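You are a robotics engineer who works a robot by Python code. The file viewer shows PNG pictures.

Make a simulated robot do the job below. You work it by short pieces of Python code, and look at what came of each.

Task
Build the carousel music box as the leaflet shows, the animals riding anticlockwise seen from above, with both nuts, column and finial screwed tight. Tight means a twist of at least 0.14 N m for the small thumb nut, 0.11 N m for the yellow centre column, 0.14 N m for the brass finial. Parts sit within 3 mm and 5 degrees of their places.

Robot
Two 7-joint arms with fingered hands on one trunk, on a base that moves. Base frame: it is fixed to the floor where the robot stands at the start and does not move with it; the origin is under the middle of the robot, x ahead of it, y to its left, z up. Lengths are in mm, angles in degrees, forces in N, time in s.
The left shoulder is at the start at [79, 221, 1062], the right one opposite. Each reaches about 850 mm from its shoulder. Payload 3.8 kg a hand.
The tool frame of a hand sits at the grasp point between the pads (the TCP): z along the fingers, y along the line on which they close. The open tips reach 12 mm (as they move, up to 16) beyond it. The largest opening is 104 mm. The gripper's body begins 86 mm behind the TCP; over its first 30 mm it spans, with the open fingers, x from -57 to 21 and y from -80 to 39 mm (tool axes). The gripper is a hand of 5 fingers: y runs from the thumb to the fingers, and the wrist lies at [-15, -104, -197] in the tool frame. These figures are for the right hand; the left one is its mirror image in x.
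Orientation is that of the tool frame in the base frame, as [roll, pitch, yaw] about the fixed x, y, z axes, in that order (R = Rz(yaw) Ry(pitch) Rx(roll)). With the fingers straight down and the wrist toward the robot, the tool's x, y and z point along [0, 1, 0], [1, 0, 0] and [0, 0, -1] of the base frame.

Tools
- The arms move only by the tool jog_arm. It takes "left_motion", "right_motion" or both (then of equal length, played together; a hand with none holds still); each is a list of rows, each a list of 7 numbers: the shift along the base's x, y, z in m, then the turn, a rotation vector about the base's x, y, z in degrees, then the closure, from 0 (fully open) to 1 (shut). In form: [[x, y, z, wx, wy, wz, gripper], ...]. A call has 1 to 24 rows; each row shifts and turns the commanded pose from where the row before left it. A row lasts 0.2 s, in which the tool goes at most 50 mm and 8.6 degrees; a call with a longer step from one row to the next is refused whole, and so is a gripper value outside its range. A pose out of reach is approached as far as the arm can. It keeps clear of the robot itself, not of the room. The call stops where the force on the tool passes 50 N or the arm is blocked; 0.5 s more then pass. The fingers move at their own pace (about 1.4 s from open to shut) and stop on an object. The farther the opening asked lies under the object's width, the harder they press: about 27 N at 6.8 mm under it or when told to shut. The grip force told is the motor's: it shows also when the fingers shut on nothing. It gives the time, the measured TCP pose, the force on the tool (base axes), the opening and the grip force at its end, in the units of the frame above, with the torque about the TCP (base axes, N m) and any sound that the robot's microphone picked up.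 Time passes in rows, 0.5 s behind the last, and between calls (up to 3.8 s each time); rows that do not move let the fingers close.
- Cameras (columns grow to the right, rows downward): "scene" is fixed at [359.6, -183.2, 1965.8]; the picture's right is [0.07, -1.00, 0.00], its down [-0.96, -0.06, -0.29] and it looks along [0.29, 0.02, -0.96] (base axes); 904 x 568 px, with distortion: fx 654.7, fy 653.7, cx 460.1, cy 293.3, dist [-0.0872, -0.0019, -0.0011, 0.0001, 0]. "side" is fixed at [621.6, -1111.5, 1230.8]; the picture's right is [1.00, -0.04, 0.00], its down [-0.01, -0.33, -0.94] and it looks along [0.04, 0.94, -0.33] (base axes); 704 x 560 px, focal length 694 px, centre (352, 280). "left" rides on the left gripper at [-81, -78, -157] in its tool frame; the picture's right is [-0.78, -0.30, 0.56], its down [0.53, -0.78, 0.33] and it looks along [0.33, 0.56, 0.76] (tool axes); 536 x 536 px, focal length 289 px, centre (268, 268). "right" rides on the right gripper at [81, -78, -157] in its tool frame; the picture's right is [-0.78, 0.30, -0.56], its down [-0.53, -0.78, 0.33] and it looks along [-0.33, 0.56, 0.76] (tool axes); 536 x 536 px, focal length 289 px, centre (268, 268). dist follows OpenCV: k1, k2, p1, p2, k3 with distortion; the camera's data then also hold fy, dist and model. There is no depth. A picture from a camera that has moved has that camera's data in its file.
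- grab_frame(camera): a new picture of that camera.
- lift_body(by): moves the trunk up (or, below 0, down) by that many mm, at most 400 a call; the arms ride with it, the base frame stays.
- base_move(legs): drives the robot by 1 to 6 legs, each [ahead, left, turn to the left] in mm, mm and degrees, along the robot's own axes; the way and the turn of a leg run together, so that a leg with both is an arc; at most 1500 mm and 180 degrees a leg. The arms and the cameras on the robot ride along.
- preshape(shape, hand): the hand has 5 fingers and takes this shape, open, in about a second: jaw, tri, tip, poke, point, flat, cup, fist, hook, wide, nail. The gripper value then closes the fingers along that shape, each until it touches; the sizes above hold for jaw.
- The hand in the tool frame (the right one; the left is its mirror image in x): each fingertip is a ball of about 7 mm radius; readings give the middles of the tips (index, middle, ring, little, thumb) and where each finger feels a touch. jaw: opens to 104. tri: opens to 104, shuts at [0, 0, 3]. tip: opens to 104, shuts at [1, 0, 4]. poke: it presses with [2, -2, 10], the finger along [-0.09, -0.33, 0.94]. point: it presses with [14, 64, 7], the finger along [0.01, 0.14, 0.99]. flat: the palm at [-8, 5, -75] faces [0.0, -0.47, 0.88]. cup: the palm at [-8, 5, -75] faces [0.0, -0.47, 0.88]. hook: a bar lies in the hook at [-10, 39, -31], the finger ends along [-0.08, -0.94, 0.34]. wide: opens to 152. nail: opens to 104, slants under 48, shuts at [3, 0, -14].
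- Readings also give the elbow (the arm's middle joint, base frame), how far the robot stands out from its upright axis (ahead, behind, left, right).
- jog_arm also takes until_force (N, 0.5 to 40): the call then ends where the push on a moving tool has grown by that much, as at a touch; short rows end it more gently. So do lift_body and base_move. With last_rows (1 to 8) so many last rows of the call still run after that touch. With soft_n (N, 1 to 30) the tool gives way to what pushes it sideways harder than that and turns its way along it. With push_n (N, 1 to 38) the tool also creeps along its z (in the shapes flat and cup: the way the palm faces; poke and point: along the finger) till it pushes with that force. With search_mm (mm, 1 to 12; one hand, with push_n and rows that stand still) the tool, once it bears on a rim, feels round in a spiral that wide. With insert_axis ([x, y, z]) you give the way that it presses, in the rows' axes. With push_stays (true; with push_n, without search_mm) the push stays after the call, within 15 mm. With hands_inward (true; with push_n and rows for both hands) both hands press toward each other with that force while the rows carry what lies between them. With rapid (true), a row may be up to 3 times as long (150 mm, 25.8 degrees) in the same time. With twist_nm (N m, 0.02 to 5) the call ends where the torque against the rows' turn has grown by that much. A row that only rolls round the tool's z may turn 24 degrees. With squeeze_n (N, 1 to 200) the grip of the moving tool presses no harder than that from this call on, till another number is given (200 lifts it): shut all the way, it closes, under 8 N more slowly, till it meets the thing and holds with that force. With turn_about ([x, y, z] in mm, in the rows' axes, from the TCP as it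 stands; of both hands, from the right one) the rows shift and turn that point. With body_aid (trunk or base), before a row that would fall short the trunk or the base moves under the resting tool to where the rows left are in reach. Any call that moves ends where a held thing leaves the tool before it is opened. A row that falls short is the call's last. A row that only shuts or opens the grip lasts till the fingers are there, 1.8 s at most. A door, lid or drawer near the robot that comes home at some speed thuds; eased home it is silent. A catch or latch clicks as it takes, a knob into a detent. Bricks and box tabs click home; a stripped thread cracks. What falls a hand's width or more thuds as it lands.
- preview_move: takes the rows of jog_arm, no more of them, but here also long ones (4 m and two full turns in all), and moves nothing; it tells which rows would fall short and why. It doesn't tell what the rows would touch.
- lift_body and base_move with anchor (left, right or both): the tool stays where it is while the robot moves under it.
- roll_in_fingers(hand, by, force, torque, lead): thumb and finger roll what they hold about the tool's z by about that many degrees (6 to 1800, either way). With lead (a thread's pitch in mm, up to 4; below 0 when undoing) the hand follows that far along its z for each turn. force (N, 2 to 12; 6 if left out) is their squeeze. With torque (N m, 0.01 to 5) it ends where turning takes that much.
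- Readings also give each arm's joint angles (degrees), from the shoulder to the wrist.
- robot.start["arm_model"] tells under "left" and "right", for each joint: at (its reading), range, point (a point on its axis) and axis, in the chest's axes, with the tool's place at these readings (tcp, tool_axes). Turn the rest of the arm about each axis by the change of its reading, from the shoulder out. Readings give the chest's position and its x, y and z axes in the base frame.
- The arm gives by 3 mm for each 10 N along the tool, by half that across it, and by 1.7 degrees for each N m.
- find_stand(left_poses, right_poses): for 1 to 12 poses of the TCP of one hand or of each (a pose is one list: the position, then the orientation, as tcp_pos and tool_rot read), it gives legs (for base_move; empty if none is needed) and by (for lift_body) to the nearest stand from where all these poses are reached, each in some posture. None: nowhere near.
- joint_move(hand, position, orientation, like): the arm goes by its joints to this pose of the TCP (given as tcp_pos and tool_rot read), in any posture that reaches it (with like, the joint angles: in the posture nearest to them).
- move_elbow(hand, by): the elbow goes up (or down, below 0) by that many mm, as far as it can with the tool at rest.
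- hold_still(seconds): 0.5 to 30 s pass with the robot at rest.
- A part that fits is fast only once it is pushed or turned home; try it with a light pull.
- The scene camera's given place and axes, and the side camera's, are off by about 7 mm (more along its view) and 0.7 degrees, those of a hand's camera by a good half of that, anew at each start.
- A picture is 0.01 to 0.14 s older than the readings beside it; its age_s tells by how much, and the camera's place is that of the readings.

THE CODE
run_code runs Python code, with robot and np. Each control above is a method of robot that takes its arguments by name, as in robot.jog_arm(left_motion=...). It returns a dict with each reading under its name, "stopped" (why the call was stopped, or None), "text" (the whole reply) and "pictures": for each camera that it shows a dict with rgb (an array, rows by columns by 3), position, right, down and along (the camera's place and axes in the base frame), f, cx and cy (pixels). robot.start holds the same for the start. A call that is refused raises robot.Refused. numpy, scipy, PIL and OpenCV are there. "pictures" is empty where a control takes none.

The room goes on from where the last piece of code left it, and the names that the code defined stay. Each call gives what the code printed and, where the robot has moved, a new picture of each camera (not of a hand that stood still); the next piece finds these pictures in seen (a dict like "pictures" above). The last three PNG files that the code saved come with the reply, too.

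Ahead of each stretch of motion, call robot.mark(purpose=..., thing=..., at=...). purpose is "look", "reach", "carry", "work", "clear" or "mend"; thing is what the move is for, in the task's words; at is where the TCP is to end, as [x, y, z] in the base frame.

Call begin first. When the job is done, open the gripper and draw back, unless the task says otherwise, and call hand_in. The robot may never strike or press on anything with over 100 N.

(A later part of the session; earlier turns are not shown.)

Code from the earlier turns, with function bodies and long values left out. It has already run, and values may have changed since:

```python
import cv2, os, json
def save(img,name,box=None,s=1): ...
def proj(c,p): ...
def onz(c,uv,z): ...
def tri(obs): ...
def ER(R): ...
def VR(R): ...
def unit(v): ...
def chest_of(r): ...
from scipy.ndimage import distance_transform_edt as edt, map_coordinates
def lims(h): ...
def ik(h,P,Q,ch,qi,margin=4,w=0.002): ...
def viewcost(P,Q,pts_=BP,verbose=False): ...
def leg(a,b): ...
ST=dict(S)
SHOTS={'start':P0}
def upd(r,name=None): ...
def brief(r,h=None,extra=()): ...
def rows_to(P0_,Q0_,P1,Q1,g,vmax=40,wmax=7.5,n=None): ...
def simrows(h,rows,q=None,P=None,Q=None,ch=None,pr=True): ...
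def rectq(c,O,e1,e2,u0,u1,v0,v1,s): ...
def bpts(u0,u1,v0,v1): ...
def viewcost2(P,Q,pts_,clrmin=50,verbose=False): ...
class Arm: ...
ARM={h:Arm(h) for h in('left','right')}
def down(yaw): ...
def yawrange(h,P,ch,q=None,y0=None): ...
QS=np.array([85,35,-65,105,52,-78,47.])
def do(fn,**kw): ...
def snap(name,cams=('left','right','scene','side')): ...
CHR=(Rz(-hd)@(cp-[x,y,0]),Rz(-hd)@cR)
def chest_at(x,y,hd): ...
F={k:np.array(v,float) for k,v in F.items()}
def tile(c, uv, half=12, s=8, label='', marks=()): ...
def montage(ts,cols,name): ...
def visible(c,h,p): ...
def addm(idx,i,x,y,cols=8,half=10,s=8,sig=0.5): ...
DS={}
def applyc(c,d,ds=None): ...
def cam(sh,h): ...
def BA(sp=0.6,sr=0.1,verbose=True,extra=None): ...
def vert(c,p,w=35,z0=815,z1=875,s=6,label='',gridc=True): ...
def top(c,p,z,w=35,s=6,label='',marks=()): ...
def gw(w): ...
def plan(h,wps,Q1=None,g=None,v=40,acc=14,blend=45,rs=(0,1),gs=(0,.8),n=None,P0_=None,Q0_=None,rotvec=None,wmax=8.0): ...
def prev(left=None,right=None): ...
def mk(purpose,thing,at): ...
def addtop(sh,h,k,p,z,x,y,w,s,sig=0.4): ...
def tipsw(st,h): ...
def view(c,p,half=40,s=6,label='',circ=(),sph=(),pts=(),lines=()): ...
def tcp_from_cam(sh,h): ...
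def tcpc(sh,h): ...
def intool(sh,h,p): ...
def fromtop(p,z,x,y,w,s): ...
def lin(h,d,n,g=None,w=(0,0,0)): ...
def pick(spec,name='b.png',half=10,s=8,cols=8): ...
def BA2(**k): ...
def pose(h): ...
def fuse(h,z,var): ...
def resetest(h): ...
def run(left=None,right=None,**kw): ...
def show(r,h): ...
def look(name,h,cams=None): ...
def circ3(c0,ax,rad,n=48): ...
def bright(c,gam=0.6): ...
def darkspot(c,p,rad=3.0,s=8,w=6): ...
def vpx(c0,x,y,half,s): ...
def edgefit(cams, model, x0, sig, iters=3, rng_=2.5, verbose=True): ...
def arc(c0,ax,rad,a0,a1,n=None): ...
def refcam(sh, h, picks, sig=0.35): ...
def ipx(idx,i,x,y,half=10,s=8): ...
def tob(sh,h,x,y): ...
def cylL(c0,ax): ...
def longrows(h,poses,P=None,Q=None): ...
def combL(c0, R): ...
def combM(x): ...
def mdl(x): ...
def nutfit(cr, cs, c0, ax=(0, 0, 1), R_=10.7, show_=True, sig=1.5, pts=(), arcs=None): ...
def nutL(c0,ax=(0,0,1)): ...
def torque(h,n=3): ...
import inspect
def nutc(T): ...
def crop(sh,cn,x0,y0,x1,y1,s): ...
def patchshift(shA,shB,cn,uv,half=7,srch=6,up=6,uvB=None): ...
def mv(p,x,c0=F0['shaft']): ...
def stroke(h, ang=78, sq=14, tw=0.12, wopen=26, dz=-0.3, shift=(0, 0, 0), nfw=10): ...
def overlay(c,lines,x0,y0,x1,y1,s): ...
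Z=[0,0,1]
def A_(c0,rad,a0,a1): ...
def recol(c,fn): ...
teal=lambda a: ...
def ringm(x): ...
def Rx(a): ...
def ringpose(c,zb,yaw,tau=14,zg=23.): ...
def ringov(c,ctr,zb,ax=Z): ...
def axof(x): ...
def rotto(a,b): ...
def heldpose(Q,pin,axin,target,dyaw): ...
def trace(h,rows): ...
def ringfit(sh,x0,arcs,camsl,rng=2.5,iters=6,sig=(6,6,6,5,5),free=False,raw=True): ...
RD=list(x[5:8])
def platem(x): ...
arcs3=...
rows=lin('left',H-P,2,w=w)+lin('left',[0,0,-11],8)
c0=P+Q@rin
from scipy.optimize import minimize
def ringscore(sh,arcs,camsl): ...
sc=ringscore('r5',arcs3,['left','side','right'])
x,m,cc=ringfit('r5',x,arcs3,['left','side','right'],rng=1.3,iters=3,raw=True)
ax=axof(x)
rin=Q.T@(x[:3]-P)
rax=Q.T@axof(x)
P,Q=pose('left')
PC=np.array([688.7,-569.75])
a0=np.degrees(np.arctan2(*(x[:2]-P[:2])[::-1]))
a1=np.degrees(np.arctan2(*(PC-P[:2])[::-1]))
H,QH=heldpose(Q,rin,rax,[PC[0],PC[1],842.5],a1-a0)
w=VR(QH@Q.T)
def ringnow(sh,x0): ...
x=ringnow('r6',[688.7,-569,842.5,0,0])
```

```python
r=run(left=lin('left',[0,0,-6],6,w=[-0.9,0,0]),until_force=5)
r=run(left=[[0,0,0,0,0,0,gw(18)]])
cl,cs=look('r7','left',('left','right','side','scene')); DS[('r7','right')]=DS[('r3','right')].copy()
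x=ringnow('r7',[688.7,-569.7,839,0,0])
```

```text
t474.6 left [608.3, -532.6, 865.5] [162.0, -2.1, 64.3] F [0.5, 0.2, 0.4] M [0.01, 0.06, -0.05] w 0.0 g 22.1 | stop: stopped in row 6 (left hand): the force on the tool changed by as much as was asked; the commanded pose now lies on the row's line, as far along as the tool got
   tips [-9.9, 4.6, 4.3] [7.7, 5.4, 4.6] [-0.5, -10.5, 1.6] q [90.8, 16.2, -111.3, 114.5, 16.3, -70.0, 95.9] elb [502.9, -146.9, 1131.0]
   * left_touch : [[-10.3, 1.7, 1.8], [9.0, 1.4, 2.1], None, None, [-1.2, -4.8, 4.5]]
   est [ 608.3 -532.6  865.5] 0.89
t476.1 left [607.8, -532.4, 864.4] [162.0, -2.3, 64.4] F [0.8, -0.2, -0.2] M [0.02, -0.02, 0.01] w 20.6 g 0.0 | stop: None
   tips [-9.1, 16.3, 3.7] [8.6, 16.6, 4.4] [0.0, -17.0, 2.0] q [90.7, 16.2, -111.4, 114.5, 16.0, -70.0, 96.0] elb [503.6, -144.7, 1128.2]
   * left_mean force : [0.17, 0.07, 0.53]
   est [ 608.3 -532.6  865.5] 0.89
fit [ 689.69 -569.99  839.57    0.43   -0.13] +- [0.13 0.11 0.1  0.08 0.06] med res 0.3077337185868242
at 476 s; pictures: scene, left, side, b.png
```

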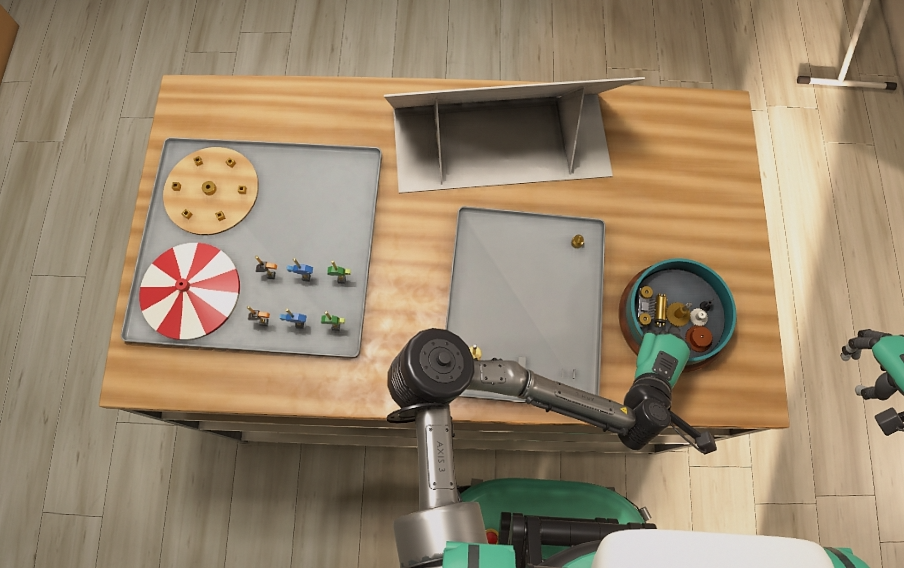

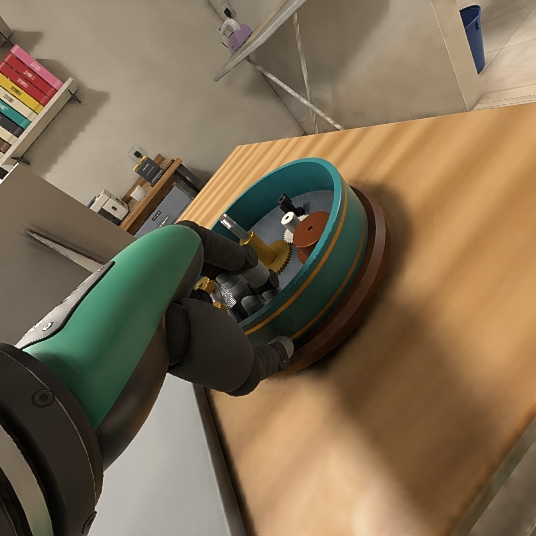

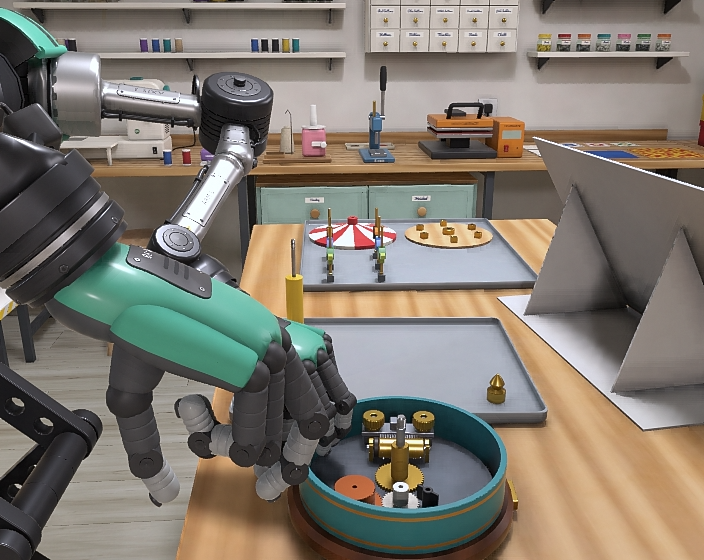

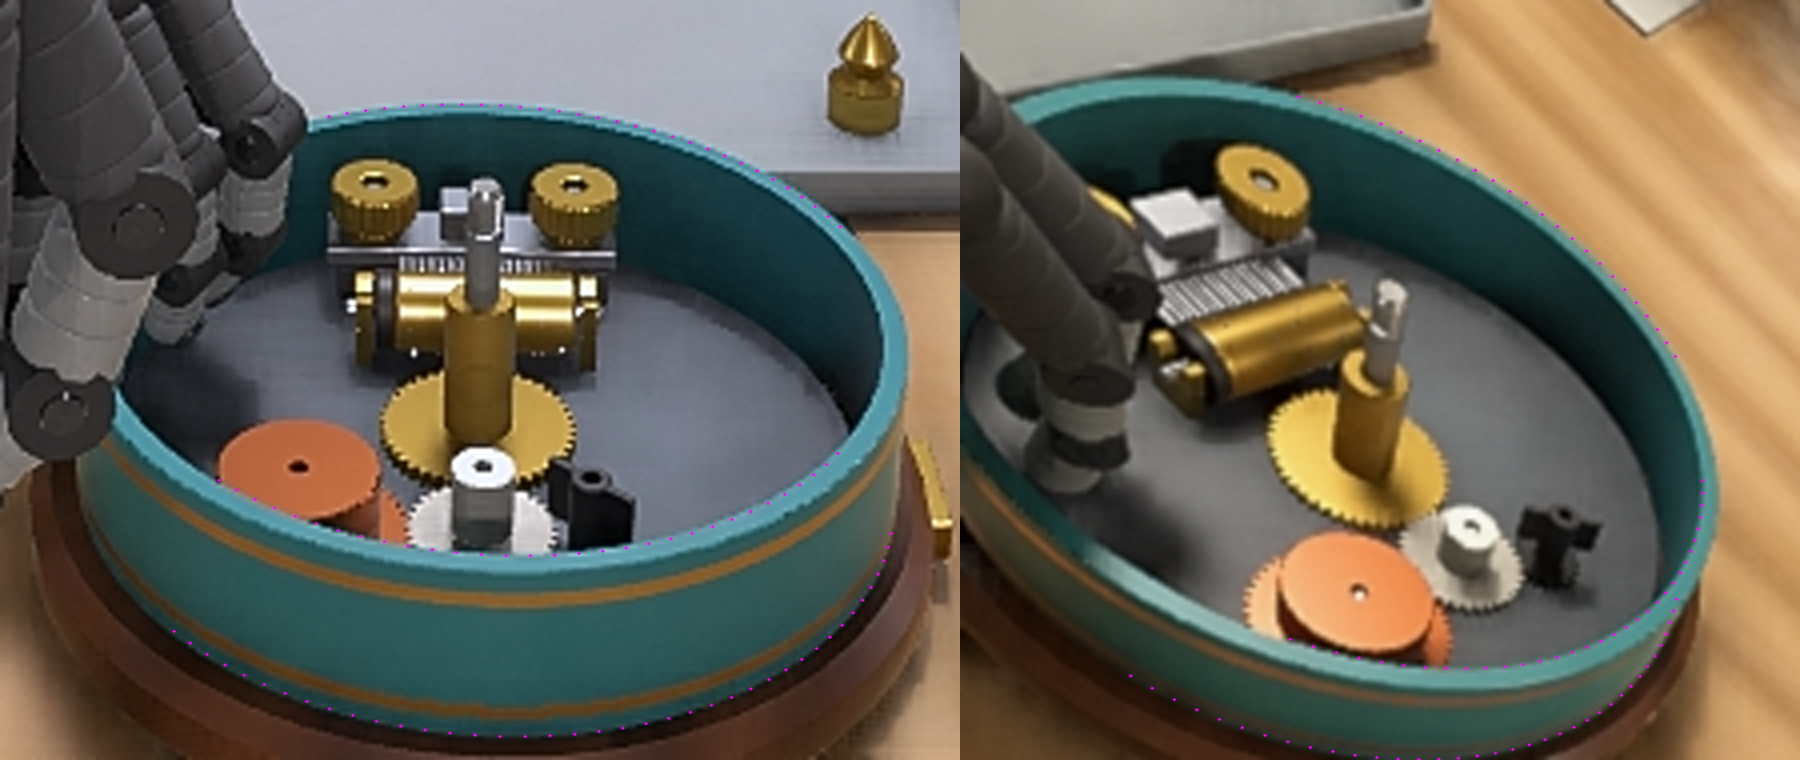

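```python
print(list(SHOTS.keys()))
F['plat']=np.array([880,328,841.]); 
sc_=cam('r7','scene'); ss=cam('r7','side')
F['plat']=tri([(sc_,(208.0,186.8)),(ss,(448.5,228.0))])[0]; print(F['plat'])
ts=[]
for sh,h in [('r7','scene'),('r7','side'),('r1','left'),('r2','left'),('w2','left'),('w4','left'),('g0','left'),('start','left')]:
    try:
        c=cam(sh,h); uv=proj(c,F['plat']); print(sh,h,uv.round(),np.linalg.norm(c['position']-F['plat']).round()); ts.append(view(c,F['plat'],50,4,sh+h,pts=[F['plat']]))
    except Exception as e: print(sh,h,e)
montage(ts,4,'a.png')
```

```text
['start', 'w1', 'w2', 'leaf1', 'leaf2', 'w3', 'w4', 's1', 'b0', 'b1', 'b2', 'b3', 'b4', 'b5', 'g0', 'g1', 'g2', 'g3', 'v0', 'v1', 'v2', 'v3', 'v4', 'r0', 'r1', 'r2', 'r3', 'r4', 'r5', 'c0', 'c1', 'c2', 'c3', 'c4', 'c5', 'm0', 'm1', 'm2', 'm3', 'm4', 'm5', 'm6', 'm7', 'm8', 'n0', 'n1', 'n2', 'n3', 'n4', 'n5', 'n6', 'n7', 'n8', 'n9', 'o0', 'o1', 'o2', 'o3', 'o4', 'o5', 'o6', 'o7', 'o8', 'o9', 'p0', 'p1', 'p2', 'p3', 'p4', 'p5', 'p6', 'p7', 'p8', 'p9', 'pa', 'pb', 'r6', 'r7']
[885.79 323.5  840.6 ]
r7 scene [208. 186.] 1351.0
r7 side [448. 228.] 1514.0
r1 left [212. 220.] 485.0
r2 left [205. 214.] 478.0
w2 left [ 41. 315.] 1357.0
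w4 left [ 55. 388.] 1207.0
g0 left [167. 315.] 608.0
start left [162. 264.] 773.0
at 476 s; pictures: a.png
```

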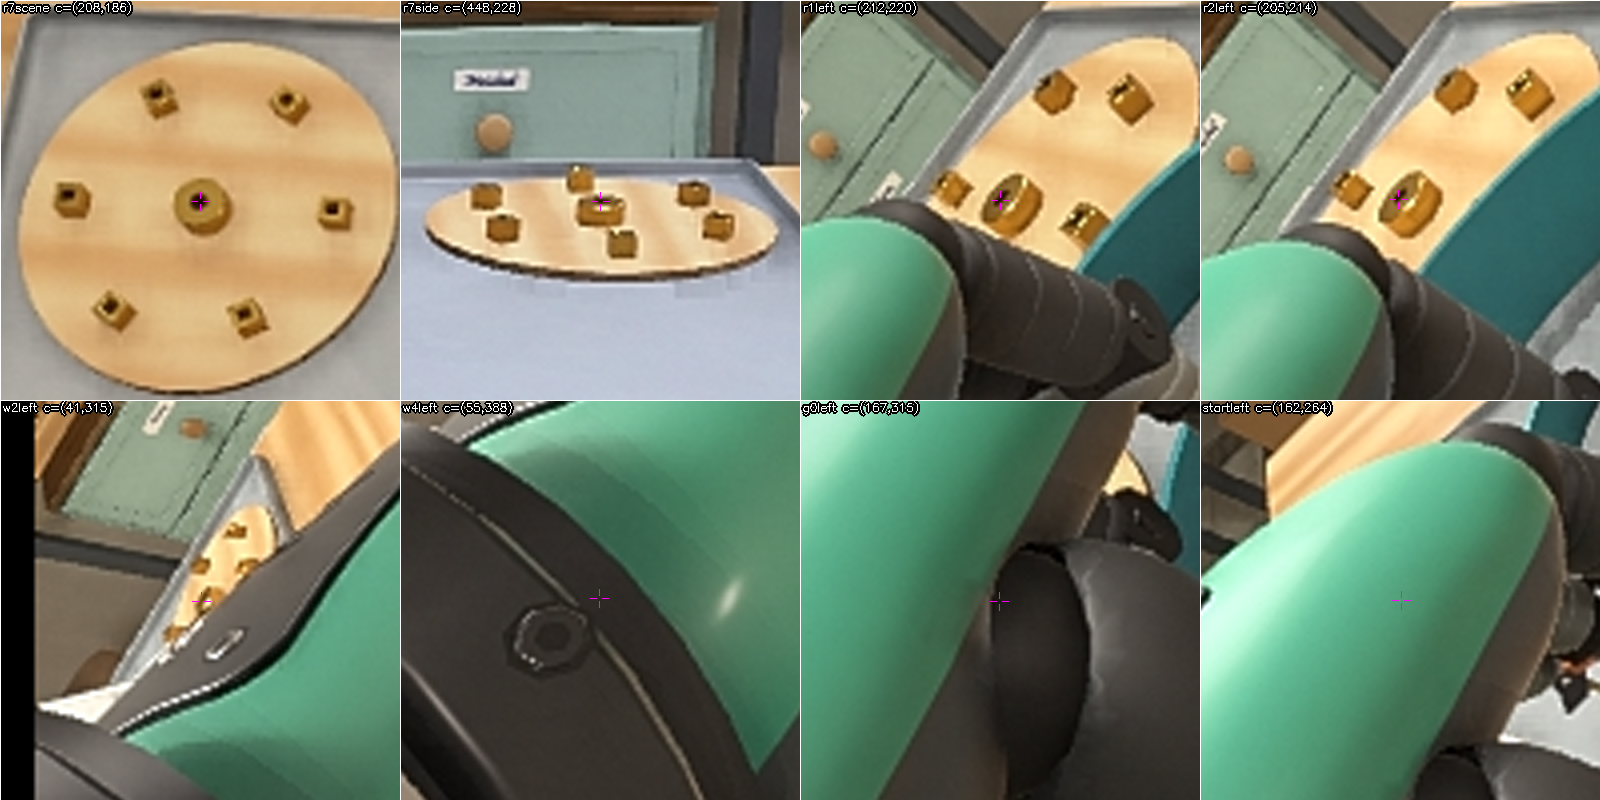

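```python
Pl=F['plat']
ts=[top(sc_,Pl,829,105,3,'scene 829',[(Pl,92)]),top(sc_,Pl,840.6,105,3,'scene 840',[(Pl,12),(Pl,62)]),top(sc_,F['canopy'],828,105,3,'canopy 828',[(F['canopy'],92)])]
montage(ts,3,'a.png')
montage([vert(ss,Pl,105,805,875,7,'side platform'),vert(ss,F['canopy'],105,805,875,7,'side canopy')],1,'b.png')
AN0={'T1':[718,45],'F1':[718,110],'C1':[718,175],'T2':[622,45],'F2':[622,110],'C2':[622,175]}
save(np.hstack([crop('r0','left',170,330,370,480,5)[:750],crop('r7','scene',240,245,365,345,7).repeat(1,0)[:700].tolist() and cv2.resize(crop('r7','scene',240,245,365,345,7),(937,750))]),'c.png')
```

```text
at 476 s; pictures: a.png, b.png, c.png
```

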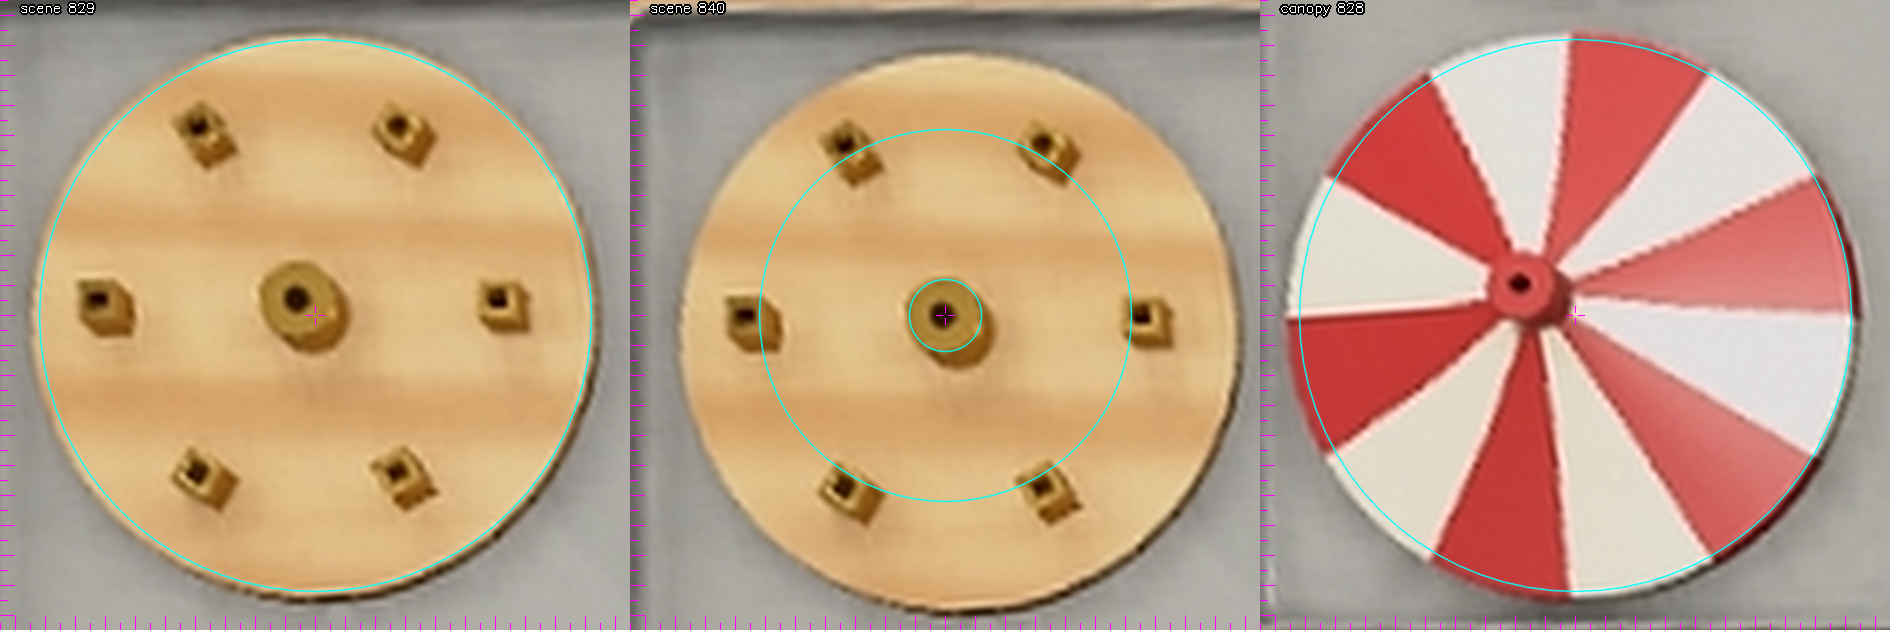

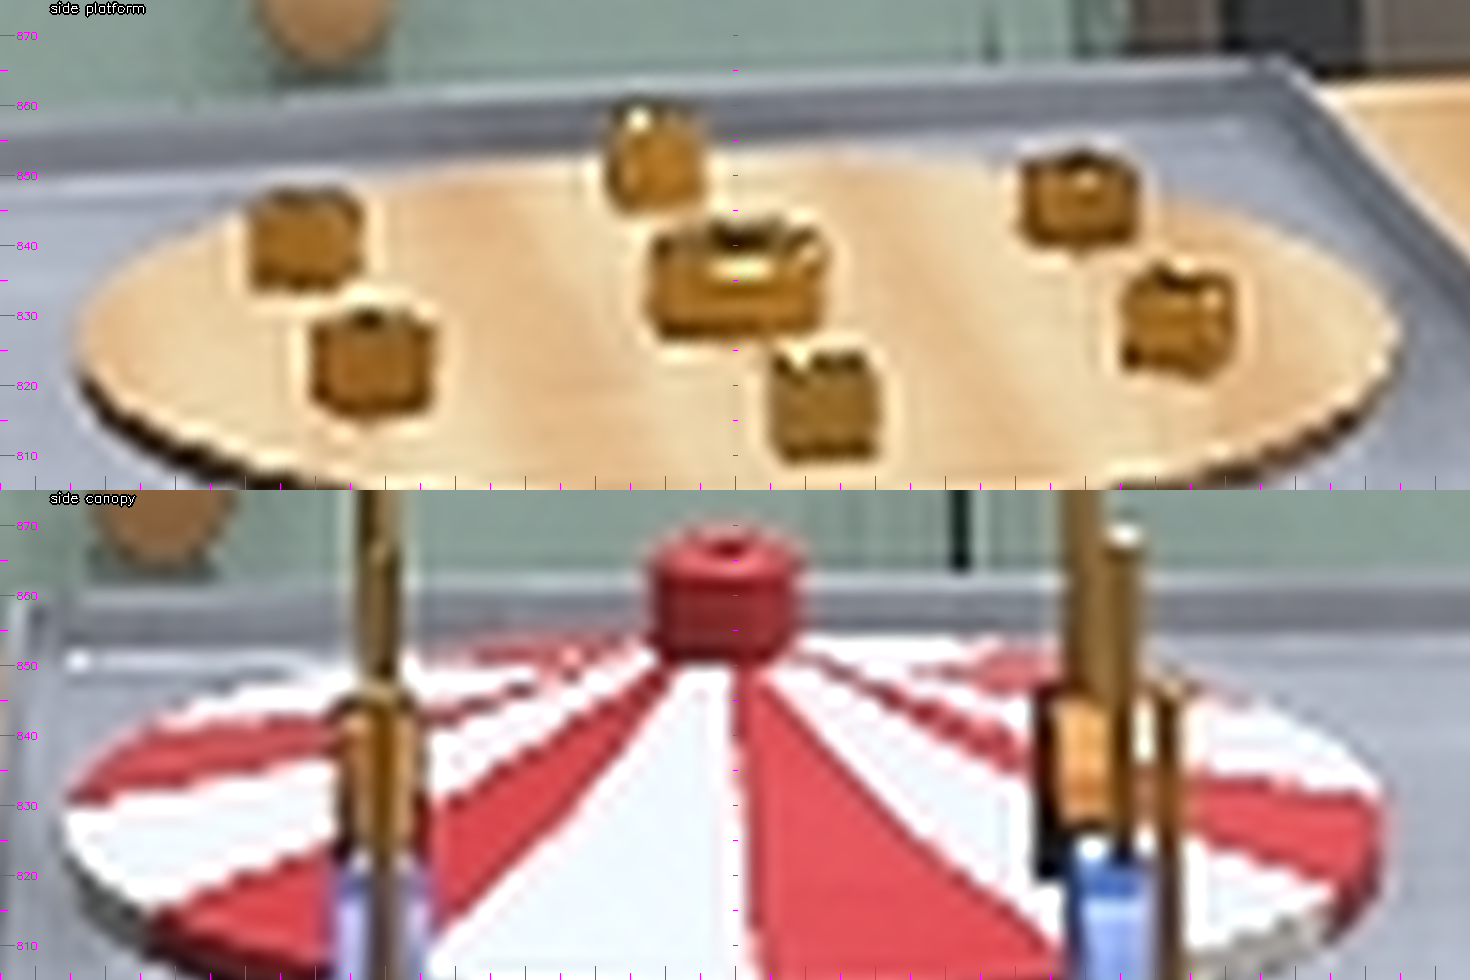

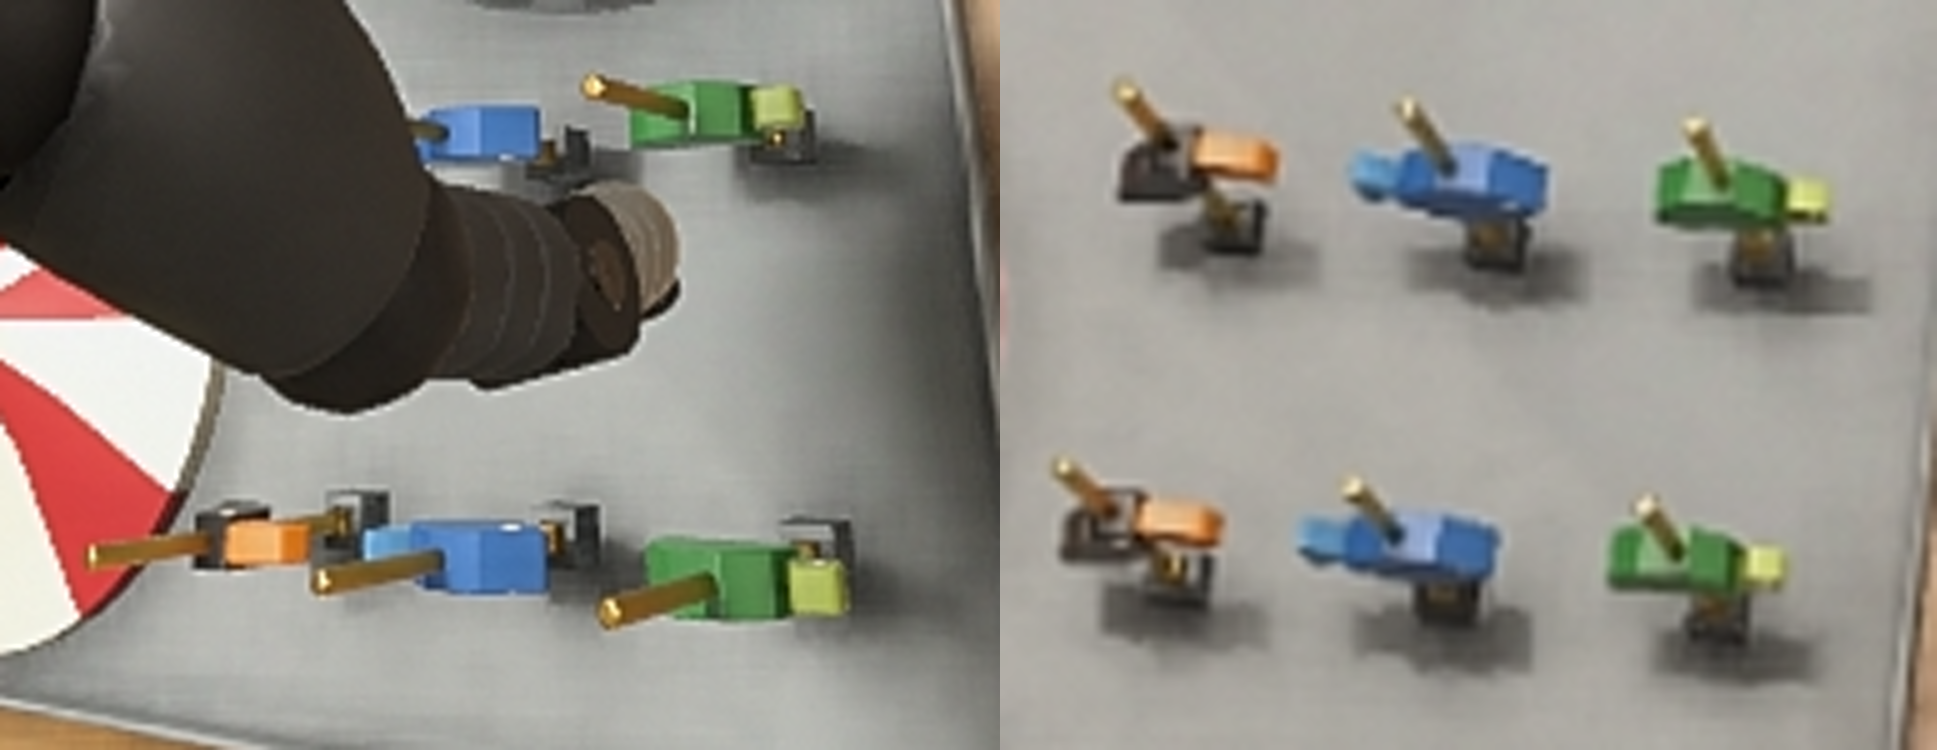

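```python
S=robot.start  # restore the name the IK helpers use
print(CHR, chest_of(ST)); print(QS)
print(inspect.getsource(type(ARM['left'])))
for h in ('left','right'): print(h,[ (j['range']) for j in S['arm_model'][h]['joints']] if 'joints' in S['arm_model'][h] else S['arm_model'][h])
```

```text
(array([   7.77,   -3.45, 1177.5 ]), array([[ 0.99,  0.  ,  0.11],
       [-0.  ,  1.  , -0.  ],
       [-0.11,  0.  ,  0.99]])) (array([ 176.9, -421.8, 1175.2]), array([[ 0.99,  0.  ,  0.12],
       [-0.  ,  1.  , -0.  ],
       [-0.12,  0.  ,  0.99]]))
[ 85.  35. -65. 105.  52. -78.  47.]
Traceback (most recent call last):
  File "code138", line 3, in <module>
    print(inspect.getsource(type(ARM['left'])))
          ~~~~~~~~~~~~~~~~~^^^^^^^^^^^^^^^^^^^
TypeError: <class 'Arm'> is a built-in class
at 476 s; pictures: none, as the robot has not moved
```

```python
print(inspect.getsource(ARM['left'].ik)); 
am=S['arm_model']['left']; print(am if len(str(am))<1500 else str(am)[:1500])
cs_=cam('r7','scene')
F['T1']=None
def yr(h,P,ch,y0=None):
    r=yawrange(h,np.array(P,float),ch,QS,y0); return None if r is None else [int(v) for v in r[0]]
T={'plat':[886,323,841],'platH':[886,323,930],'canopy':[680,326,866],'turt1':[718,45,915],'touc1':[718,175,915],'turt2':[622,45,915],'touc2':[622,175,915],'ctr':[689,-570,897],'ctrH':[689,-570,1075],'sockFR':[740,-610,975]}
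for st in [(190,-420,0),(200,-330,0),(200,-260,0),(200,-200,0),(200,-140,0),(170,-300,-15),(170,-240,-15)]:
    ch=chest_at(*st); print(st,{k:yr('left',p,ch) for k,p in T.items()})
```

```text
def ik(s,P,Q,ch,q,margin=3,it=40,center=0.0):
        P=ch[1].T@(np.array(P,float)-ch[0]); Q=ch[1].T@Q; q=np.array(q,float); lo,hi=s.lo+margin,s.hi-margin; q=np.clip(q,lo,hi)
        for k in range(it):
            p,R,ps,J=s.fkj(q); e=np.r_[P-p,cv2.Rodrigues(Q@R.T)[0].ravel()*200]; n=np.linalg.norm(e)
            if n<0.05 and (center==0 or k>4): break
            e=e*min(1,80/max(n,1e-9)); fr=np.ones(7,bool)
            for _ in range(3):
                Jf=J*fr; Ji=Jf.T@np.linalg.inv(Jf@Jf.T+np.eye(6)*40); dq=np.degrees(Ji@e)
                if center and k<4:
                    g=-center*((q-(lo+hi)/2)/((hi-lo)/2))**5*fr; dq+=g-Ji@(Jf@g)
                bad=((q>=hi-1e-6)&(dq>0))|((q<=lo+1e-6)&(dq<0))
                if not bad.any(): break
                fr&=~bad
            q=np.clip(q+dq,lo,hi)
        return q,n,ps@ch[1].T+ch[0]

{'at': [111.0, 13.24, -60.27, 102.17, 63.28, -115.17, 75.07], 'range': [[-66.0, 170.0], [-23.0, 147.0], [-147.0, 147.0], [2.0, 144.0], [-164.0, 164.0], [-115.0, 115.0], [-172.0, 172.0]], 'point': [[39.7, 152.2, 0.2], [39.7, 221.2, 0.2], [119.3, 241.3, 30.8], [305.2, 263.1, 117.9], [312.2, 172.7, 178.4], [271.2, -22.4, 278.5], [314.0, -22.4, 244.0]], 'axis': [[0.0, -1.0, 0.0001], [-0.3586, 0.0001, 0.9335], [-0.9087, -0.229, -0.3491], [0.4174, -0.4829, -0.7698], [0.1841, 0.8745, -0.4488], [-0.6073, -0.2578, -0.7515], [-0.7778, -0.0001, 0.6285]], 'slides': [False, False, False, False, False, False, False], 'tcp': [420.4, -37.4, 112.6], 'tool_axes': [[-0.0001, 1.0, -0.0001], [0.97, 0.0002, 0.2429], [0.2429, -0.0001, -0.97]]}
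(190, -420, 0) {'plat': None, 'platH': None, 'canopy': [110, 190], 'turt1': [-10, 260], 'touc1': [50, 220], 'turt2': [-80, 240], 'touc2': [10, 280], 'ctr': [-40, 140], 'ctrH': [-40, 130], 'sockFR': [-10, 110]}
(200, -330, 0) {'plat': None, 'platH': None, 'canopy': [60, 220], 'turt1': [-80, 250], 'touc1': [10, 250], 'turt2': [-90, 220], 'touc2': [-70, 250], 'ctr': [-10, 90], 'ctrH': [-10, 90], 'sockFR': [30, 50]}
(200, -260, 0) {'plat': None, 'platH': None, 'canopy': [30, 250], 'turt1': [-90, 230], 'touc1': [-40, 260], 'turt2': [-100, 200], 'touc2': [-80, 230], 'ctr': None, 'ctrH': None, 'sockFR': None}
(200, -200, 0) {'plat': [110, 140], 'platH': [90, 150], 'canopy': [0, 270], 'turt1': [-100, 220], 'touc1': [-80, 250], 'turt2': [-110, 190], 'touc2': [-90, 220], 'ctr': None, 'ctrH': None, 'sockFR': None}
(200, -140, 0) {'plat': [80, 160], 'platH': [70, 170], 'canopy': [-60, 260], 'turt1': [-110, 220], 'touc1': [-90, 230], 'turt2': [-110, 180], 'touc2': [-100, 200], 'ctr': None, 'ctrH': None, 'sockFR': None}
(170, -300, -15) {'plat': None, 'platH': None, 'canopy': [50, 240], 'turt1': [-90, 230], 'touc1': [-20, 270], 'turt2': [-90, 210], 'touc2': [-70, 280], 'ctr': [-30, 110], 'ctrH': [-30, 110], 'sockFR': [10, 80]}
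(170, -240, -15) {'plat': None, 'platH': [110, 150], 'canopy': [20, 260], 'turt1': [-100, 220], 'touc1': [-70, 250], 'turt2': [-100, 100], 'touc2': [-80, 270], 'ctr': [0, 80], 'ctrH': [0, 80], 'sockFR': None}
at 476 s; pictures: none, as the robot has not moved
```

```python
c0_=cam('r0','left'); c1_=cam('r1','left'); c2_=cam('r2','left')
def p5(x,y): return (170+(x+.5)/5-.5,330+(y+.5)/5-.5)
def p7(x,y): return (240+(x-1000+.5)/7.5-.5,245+(y+.5)/7.5-.5)
tops={'T1':((594,86),(1696,128)),'T2':((610,612),(1647,503)),'F2':((322,581),(1353,488)),'C2':((96,554),(1062,466)),'F1':(None,(1408,106)),'C1':(None,(1126,91))}
for k,(a,b) in tops.items():
    if a: p,res=tri([(c0_,p5(*a)),(sc_,p7(*b))]); F[k]=p; print(k,p,res)
zt=np.mean([F[k][2] for k in('T1','T2','F2','C2')])
for k in('F1','C1'): F[k]=onz(sc_,p7(*tops[k][1]),zt); print(k,F[k])
def planeview(c,p,u,w=35,z0=815,z1=935,s=6,label=''):
    u=unit(np.array(u,float)); im=rectq(c,np.array([p[0],p[1],0.]),u,np.array([0,0,-1.]),-w,w,-z1,-z0,s).copy()
    for z in range(int(np.ceil(z0/10)*10),int(z1),10):
        y=int(round((z1-z)*s)); cv2.line(im,(0,y),(12,y),(255,0,255),1); cv2.line(im,(int(w*s)-2,y),(int(w*s)+2,y),(255,0,255),1); cv2.putText(im,str(z),(14,y+4),0,0.35,(255,0,255),1)
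    for uu in range(-int(w)//10*10,int(w),10):
        x_=int(round((uu+w)*s)); cv2.line(im,(x_,im.shape[0]-12),(x_,im.shape[0]),(255,0,255),1)
    cv2.putText(im,label,(50,12),0,0.45,(0,0,0),3); cv2.putText(im,label,(50,12),0,0.45,(255,255,255),1)
    return im
montage([planeview(c1_,F['T1'],[0,-1,0],label='T1 r1'),planeview(c2_,F['T1'],[0,-1,0],label='T1 r2'),planeview(c1_,F['F2'],[0,-1,0],label='F2 r1'),vert(c1_,F['T1'],35,815,935,6,'T1 facing')],4,'a.png')
for sh in SHOTS:
    for h in ('left','right'):
        if h in SHOTS[sh]:
            c=cam(sh,h); p=F['C1']-[0,0,50]; d=p-c['position']
            if d@c['along']>0 and np.linalg.norm(d)<620:
                uv=proj(c,p)
                if 0<uv[0]<536 and 0<uv[1]<536: print(sh,h,uv.round(),d.round(),end=' | ')
```

```text
T1 [719.86  44.78 922.48] [array([-0.2, -0.3]), array([0.1, 0.2])]
T2 [630.21  44.04 924.6 ] [array([-0.7, -0.6]), array([0.3, 0.3])]
F2 [629.77 111.11 922.17] [array([-0.3, -0.5]), array([0.2, 0.3])]
C2 [630.31 177.91 921.08] [array([-0.4, -0.6]), array([0.2, 0.4])]
F1 [721.   111.59 922.58]
C1 [720.31 177.28 922.58]
start left [205. 284.] [ 323.  300. -368.] | s1 left [192. 400.] [ 150.  428. -421.] | g0 left [216. 389.] [  63.  294. -319.] | r0 left [223. 360.] [  48.  282. -308.] | r1 left [158. 340.] [ -88.  294. -155.] | r2 left [146. 335.] [ -87.  293. -139.] | m0 left [222. 361.] [  47.  283. -306.] | o0 right [338.  20.] [ 214.  512. -146.] | o1 right [338.  20.] [ 214.  512. -146.] | pb left [223. 360.] [  47.  282. -306.] |
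at 476 s; pictures: a.png
```

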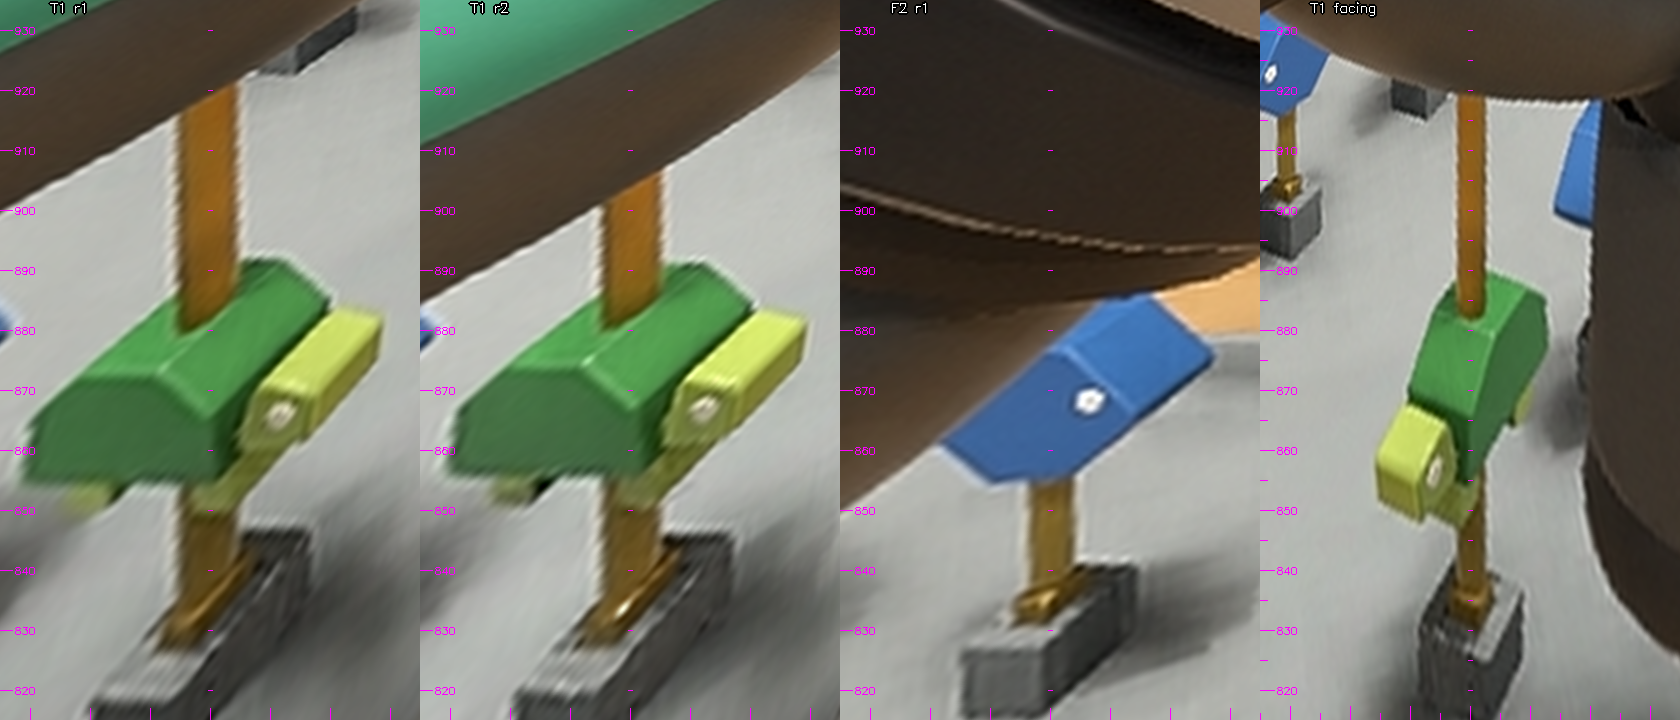

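```python
F['T1']=np.array([720.2,44.7,922.5]);F['T2']=np.array([630.2,44.3,922.5]);F['F1']=np.array([720.6,111.4,922.5]);F['F2']=np.array([630.1,111.1,922.5]);F['C1']=np.array([720.4,177.6,922.5]);F['C2']=np.array([630.3,177.8,922.5])
TH=-4.6
def sock(phi,c=None,th=None,r=66.5):
    c=F['shaft'] if c is None else c; a=np.radians(phi+(TH if th is None else th)); return np.array([c[0]+r*np.cos(a),c[1]+r*np.sin(a)])
for st in [(195,-400,0),(195,-370,0),(185,-360,-10),(175,-340,-15),(175,-370,-15),(160,-330,-25)]:
    ch=chest_at(*st); print(st)
    print('  pick',{k:yr('left',F[k]-[0,0,8],ch) for k in('T1','T2','F1','F2','C1','C2')},'canopy',yr('left',F['canopy'],ch))
    print('  place',{p:yr('left',np.r_[sock(p),985],ch) for p in range(30,360,60)},'ctrH',yr('left',[689,-570,1110],ch))
    print('  right col',yr('right',[578,-206,905],ch),'fin',yr('right',[822.6,-388,836],ch),'ctr',yr('right',[689,-570,985],ch),yr('right',[689,-570,1050],ch))
```

```text
(195, -400, 0)
  pick {'T1': [-20, 260], 'T2': [-80, 240], 'F1': [10, 250], 'F2': [-60, 260], 'C1': [40, 230], 'C2': [0, 280]} canopy [100, 200]
  place {30: [-20, 130], 90: [-60, 160], 150: [-80, 160], 210: [-50, 120], 270: [-20, 90], 330: [0, 100]} ctrH [-30, 120]
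  right col [70, 250] fin [40, 170] ctr [-40, 300] [-40, 290]
(195, -370, 0)
  pick {'T1': [-40, 260], 'T2': [-80, 230], 'F1': [0, 250], 'F2': [-70, 250], 'C1': [30, 240], 'C2': [-50, 270]} canopy [80, 210]
  place {30: [-10, 110], 90: [-50, 150], 150: [-70, 140], 210: [-40, 100], 270: [-10, 70], 330: [10, 80]} ctrH [-20, 110]
  right col [50, 260] fin [30, 180] ctr [-40, 290] [-40, 290]
(185, -360, -10)
  pick {'T1': [-80, 250], 'T2': [-80, 220], 'F1': [-20, 270], 'F2': [-70, 240], 'C1': [20, 250], 'C2': [-60, 260]} canopy [80, 220]
  place {30: [-30, 140], 90: [-70, 170], 150: [-90, 170], 210: [-60, 130], 270: [-20, 100], 330: [-10, 110]} ctrH [-40, 130]
  right col [70, 230] fin [50, 150] ctr [-50, 270] [-50, 240]
(175, -340, -15)
  pick {'T1': [-80, 240], 'T2': [-80, 220], 'F1': [-60, 260], 'F2': [-70, 270], 'C1': [10, 260], 'C2': [-60, 280]} canopy [70, 230]
  place {30: [-30, 140], 90: [-70, 170], 150: [-90, 170], 210: [-60, 130], 270: [-20, 100], 330: [-10, 110]} ctrH [-40, 130]
  right col [70, 220] fin [70, 130] ctr [-50, 230] [-40, 220]
(175, -370, -15)
  pick {'T1': [-70, 250], 'T2': [-80, 270], 'F1': [-20, 270], 'F2': [-70, 280], 'C1': [20, 250], 'C2': [-50, 260]} canopy [80, 220]
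  place {30: [-30, 150], 90: [-80, 190], 150: [-120, 190], 210: [-80, 150], 270: [-40, 120], 330: [-20, 120]} ctrH [-50, 140]
  right col [90, 210] fin [80, 130] ctr [-50, 230] [-40, 220]
(160, -330, -25)
  pick {'T1': [-80, 230], 'T2': [-80, 220], 'F1': [-60, 250], 'F2': [-70, 280], 'C1': [0, 270], 'C2': [-60, 290]} canopy [70, 230]
  place {30: [-40, 150], 90: [-90, 190], 150: [-120, 190], 210: [-80, 150], 270: [-40, 130], 330: [-20, 120]} ctrH [-50, 150]
  right col [100, 190] fin None ctr [-20, 180] [-20, 180]
at 476 s; pictures: none, as the robot has not moved
```

```python
Pl=F['plat']; QP=down(112)
rb=np.array(ST['robot x, y, heading']); ST1=[195,-140,0]; lg=leg(rb,ST1); print(lg)
Hh=np.array([Pl[0],Pl[1],935.])-[ST1[0]-rb[0],ST1[1]-rb[1],0]
mk('reach','wooden platform',[Pl[0],Pl[1],841])
P,Q=pose('left')
rows=plan('left',[P+[0,0,125],[730,-250,1015],Hh+[-25,-70,55],Hh+[0,0,20]],QP,g=gw(42),v=46,acc=13,blend=70,rs=(0.15,0.9),gs=(0.3,0.9))
for p_,q_ in trace('left',rows): print(p_.round(),ER(q_).round(),end=' | ')
prev(left=rows)
r=run(left=rows,squeeze_n=200)
look('s0','left',('left','right','side','scene'))
r=do('base_move',legs=[lg]); resetest('left'); resetest('right'); show(r,'left'); print(r['robot x, y, heading'])
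cl,cs=look('s2','left',('left','right','side','scene'))
save(overlay(cl,[circ3([Pl[0],Pl[1],829],Z,94,120),circ3(Pl,Z,12.5,30)],130,150,430,450,4),'a.png')
```

```text
[19.765867681661494, 280.45302826377224, 0.3]
[ 608. -533.  877.] [162.  -2.  64.] | [ 608. -533.  903.] [162.  -2.  64.] | [ 609. -531.  941.] [162.  -2.  64.] | [ 618. -511.  979.] [162.  -2.  65.] | [ 634. -472.  995.] [164.  -1.  69.] | [ 652. -431.  999.] [165.  -1.  73.] | [ 670. -390. 1002.] [166.  -0.  77.] | [ 688. -348. 1006.] [168.   0.  81.] | [ 705. -307. 1010.] [169.   1.  85.] | [ 724. -266. 1012.] [171.   1.  88.] | [ 743. -225. 1011.] [172.   1.  92.] | [ 762. -184. 1008.] [174.   1.  96.] | [ 782. -144. 1003.] [175.   1. 100.] | [ 802. -104.  999.] [177.   1. 104.] | [822. -63. 993.] [178.   0. 108.] | [840. -23. 984.] [180.   0. 112.] | [854.  10. 971.] [180.   0. 112.] | [861.  32. 960.] [180.   0. 112.] | [865.  43. 955.] [180.   0. 112.] | every row is in reach
t480.4 left [866.1, 43.5, 953.8] [180.0, 0.3, 111.6] F [-0.1, -1.5, 0.3] M [-0.02, -0.02, -0.02] w 43.4 g 0.0 | stop: None
   tips [-9.0, 27.4, 4.2] [8.8, 27.6, 3.8] [1.4, -29.4, 1.7] q [98.3, 48.7, -96.7, 50.2, 77.2, -52.9, 29.6] elb [432.0, -2.2, 1168.1]
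   est [866.03  43.46 953.91] 0.85
t483.1 left [885.2, 318.8, 954.7] [179.9, 0.2, 112.0] F [0.6, 0.4, -0.2] M [-0.03, 0.01, 0.03] w 43.4 g 0.0 | stop: None
   tips [-9.0, 27.4, 4.2] [8.8, 27.6, 3.8] [1.4, -29.4, 1.7] q [98.3, 48.7, -96.7, 50.4, 77.0, -52.8, 29.9] elb [455.0, 273.6, 1171.6]
[194.7, -143.5, 0.1]
at 483 s; pictures: scene, right, left, side, a.png
```

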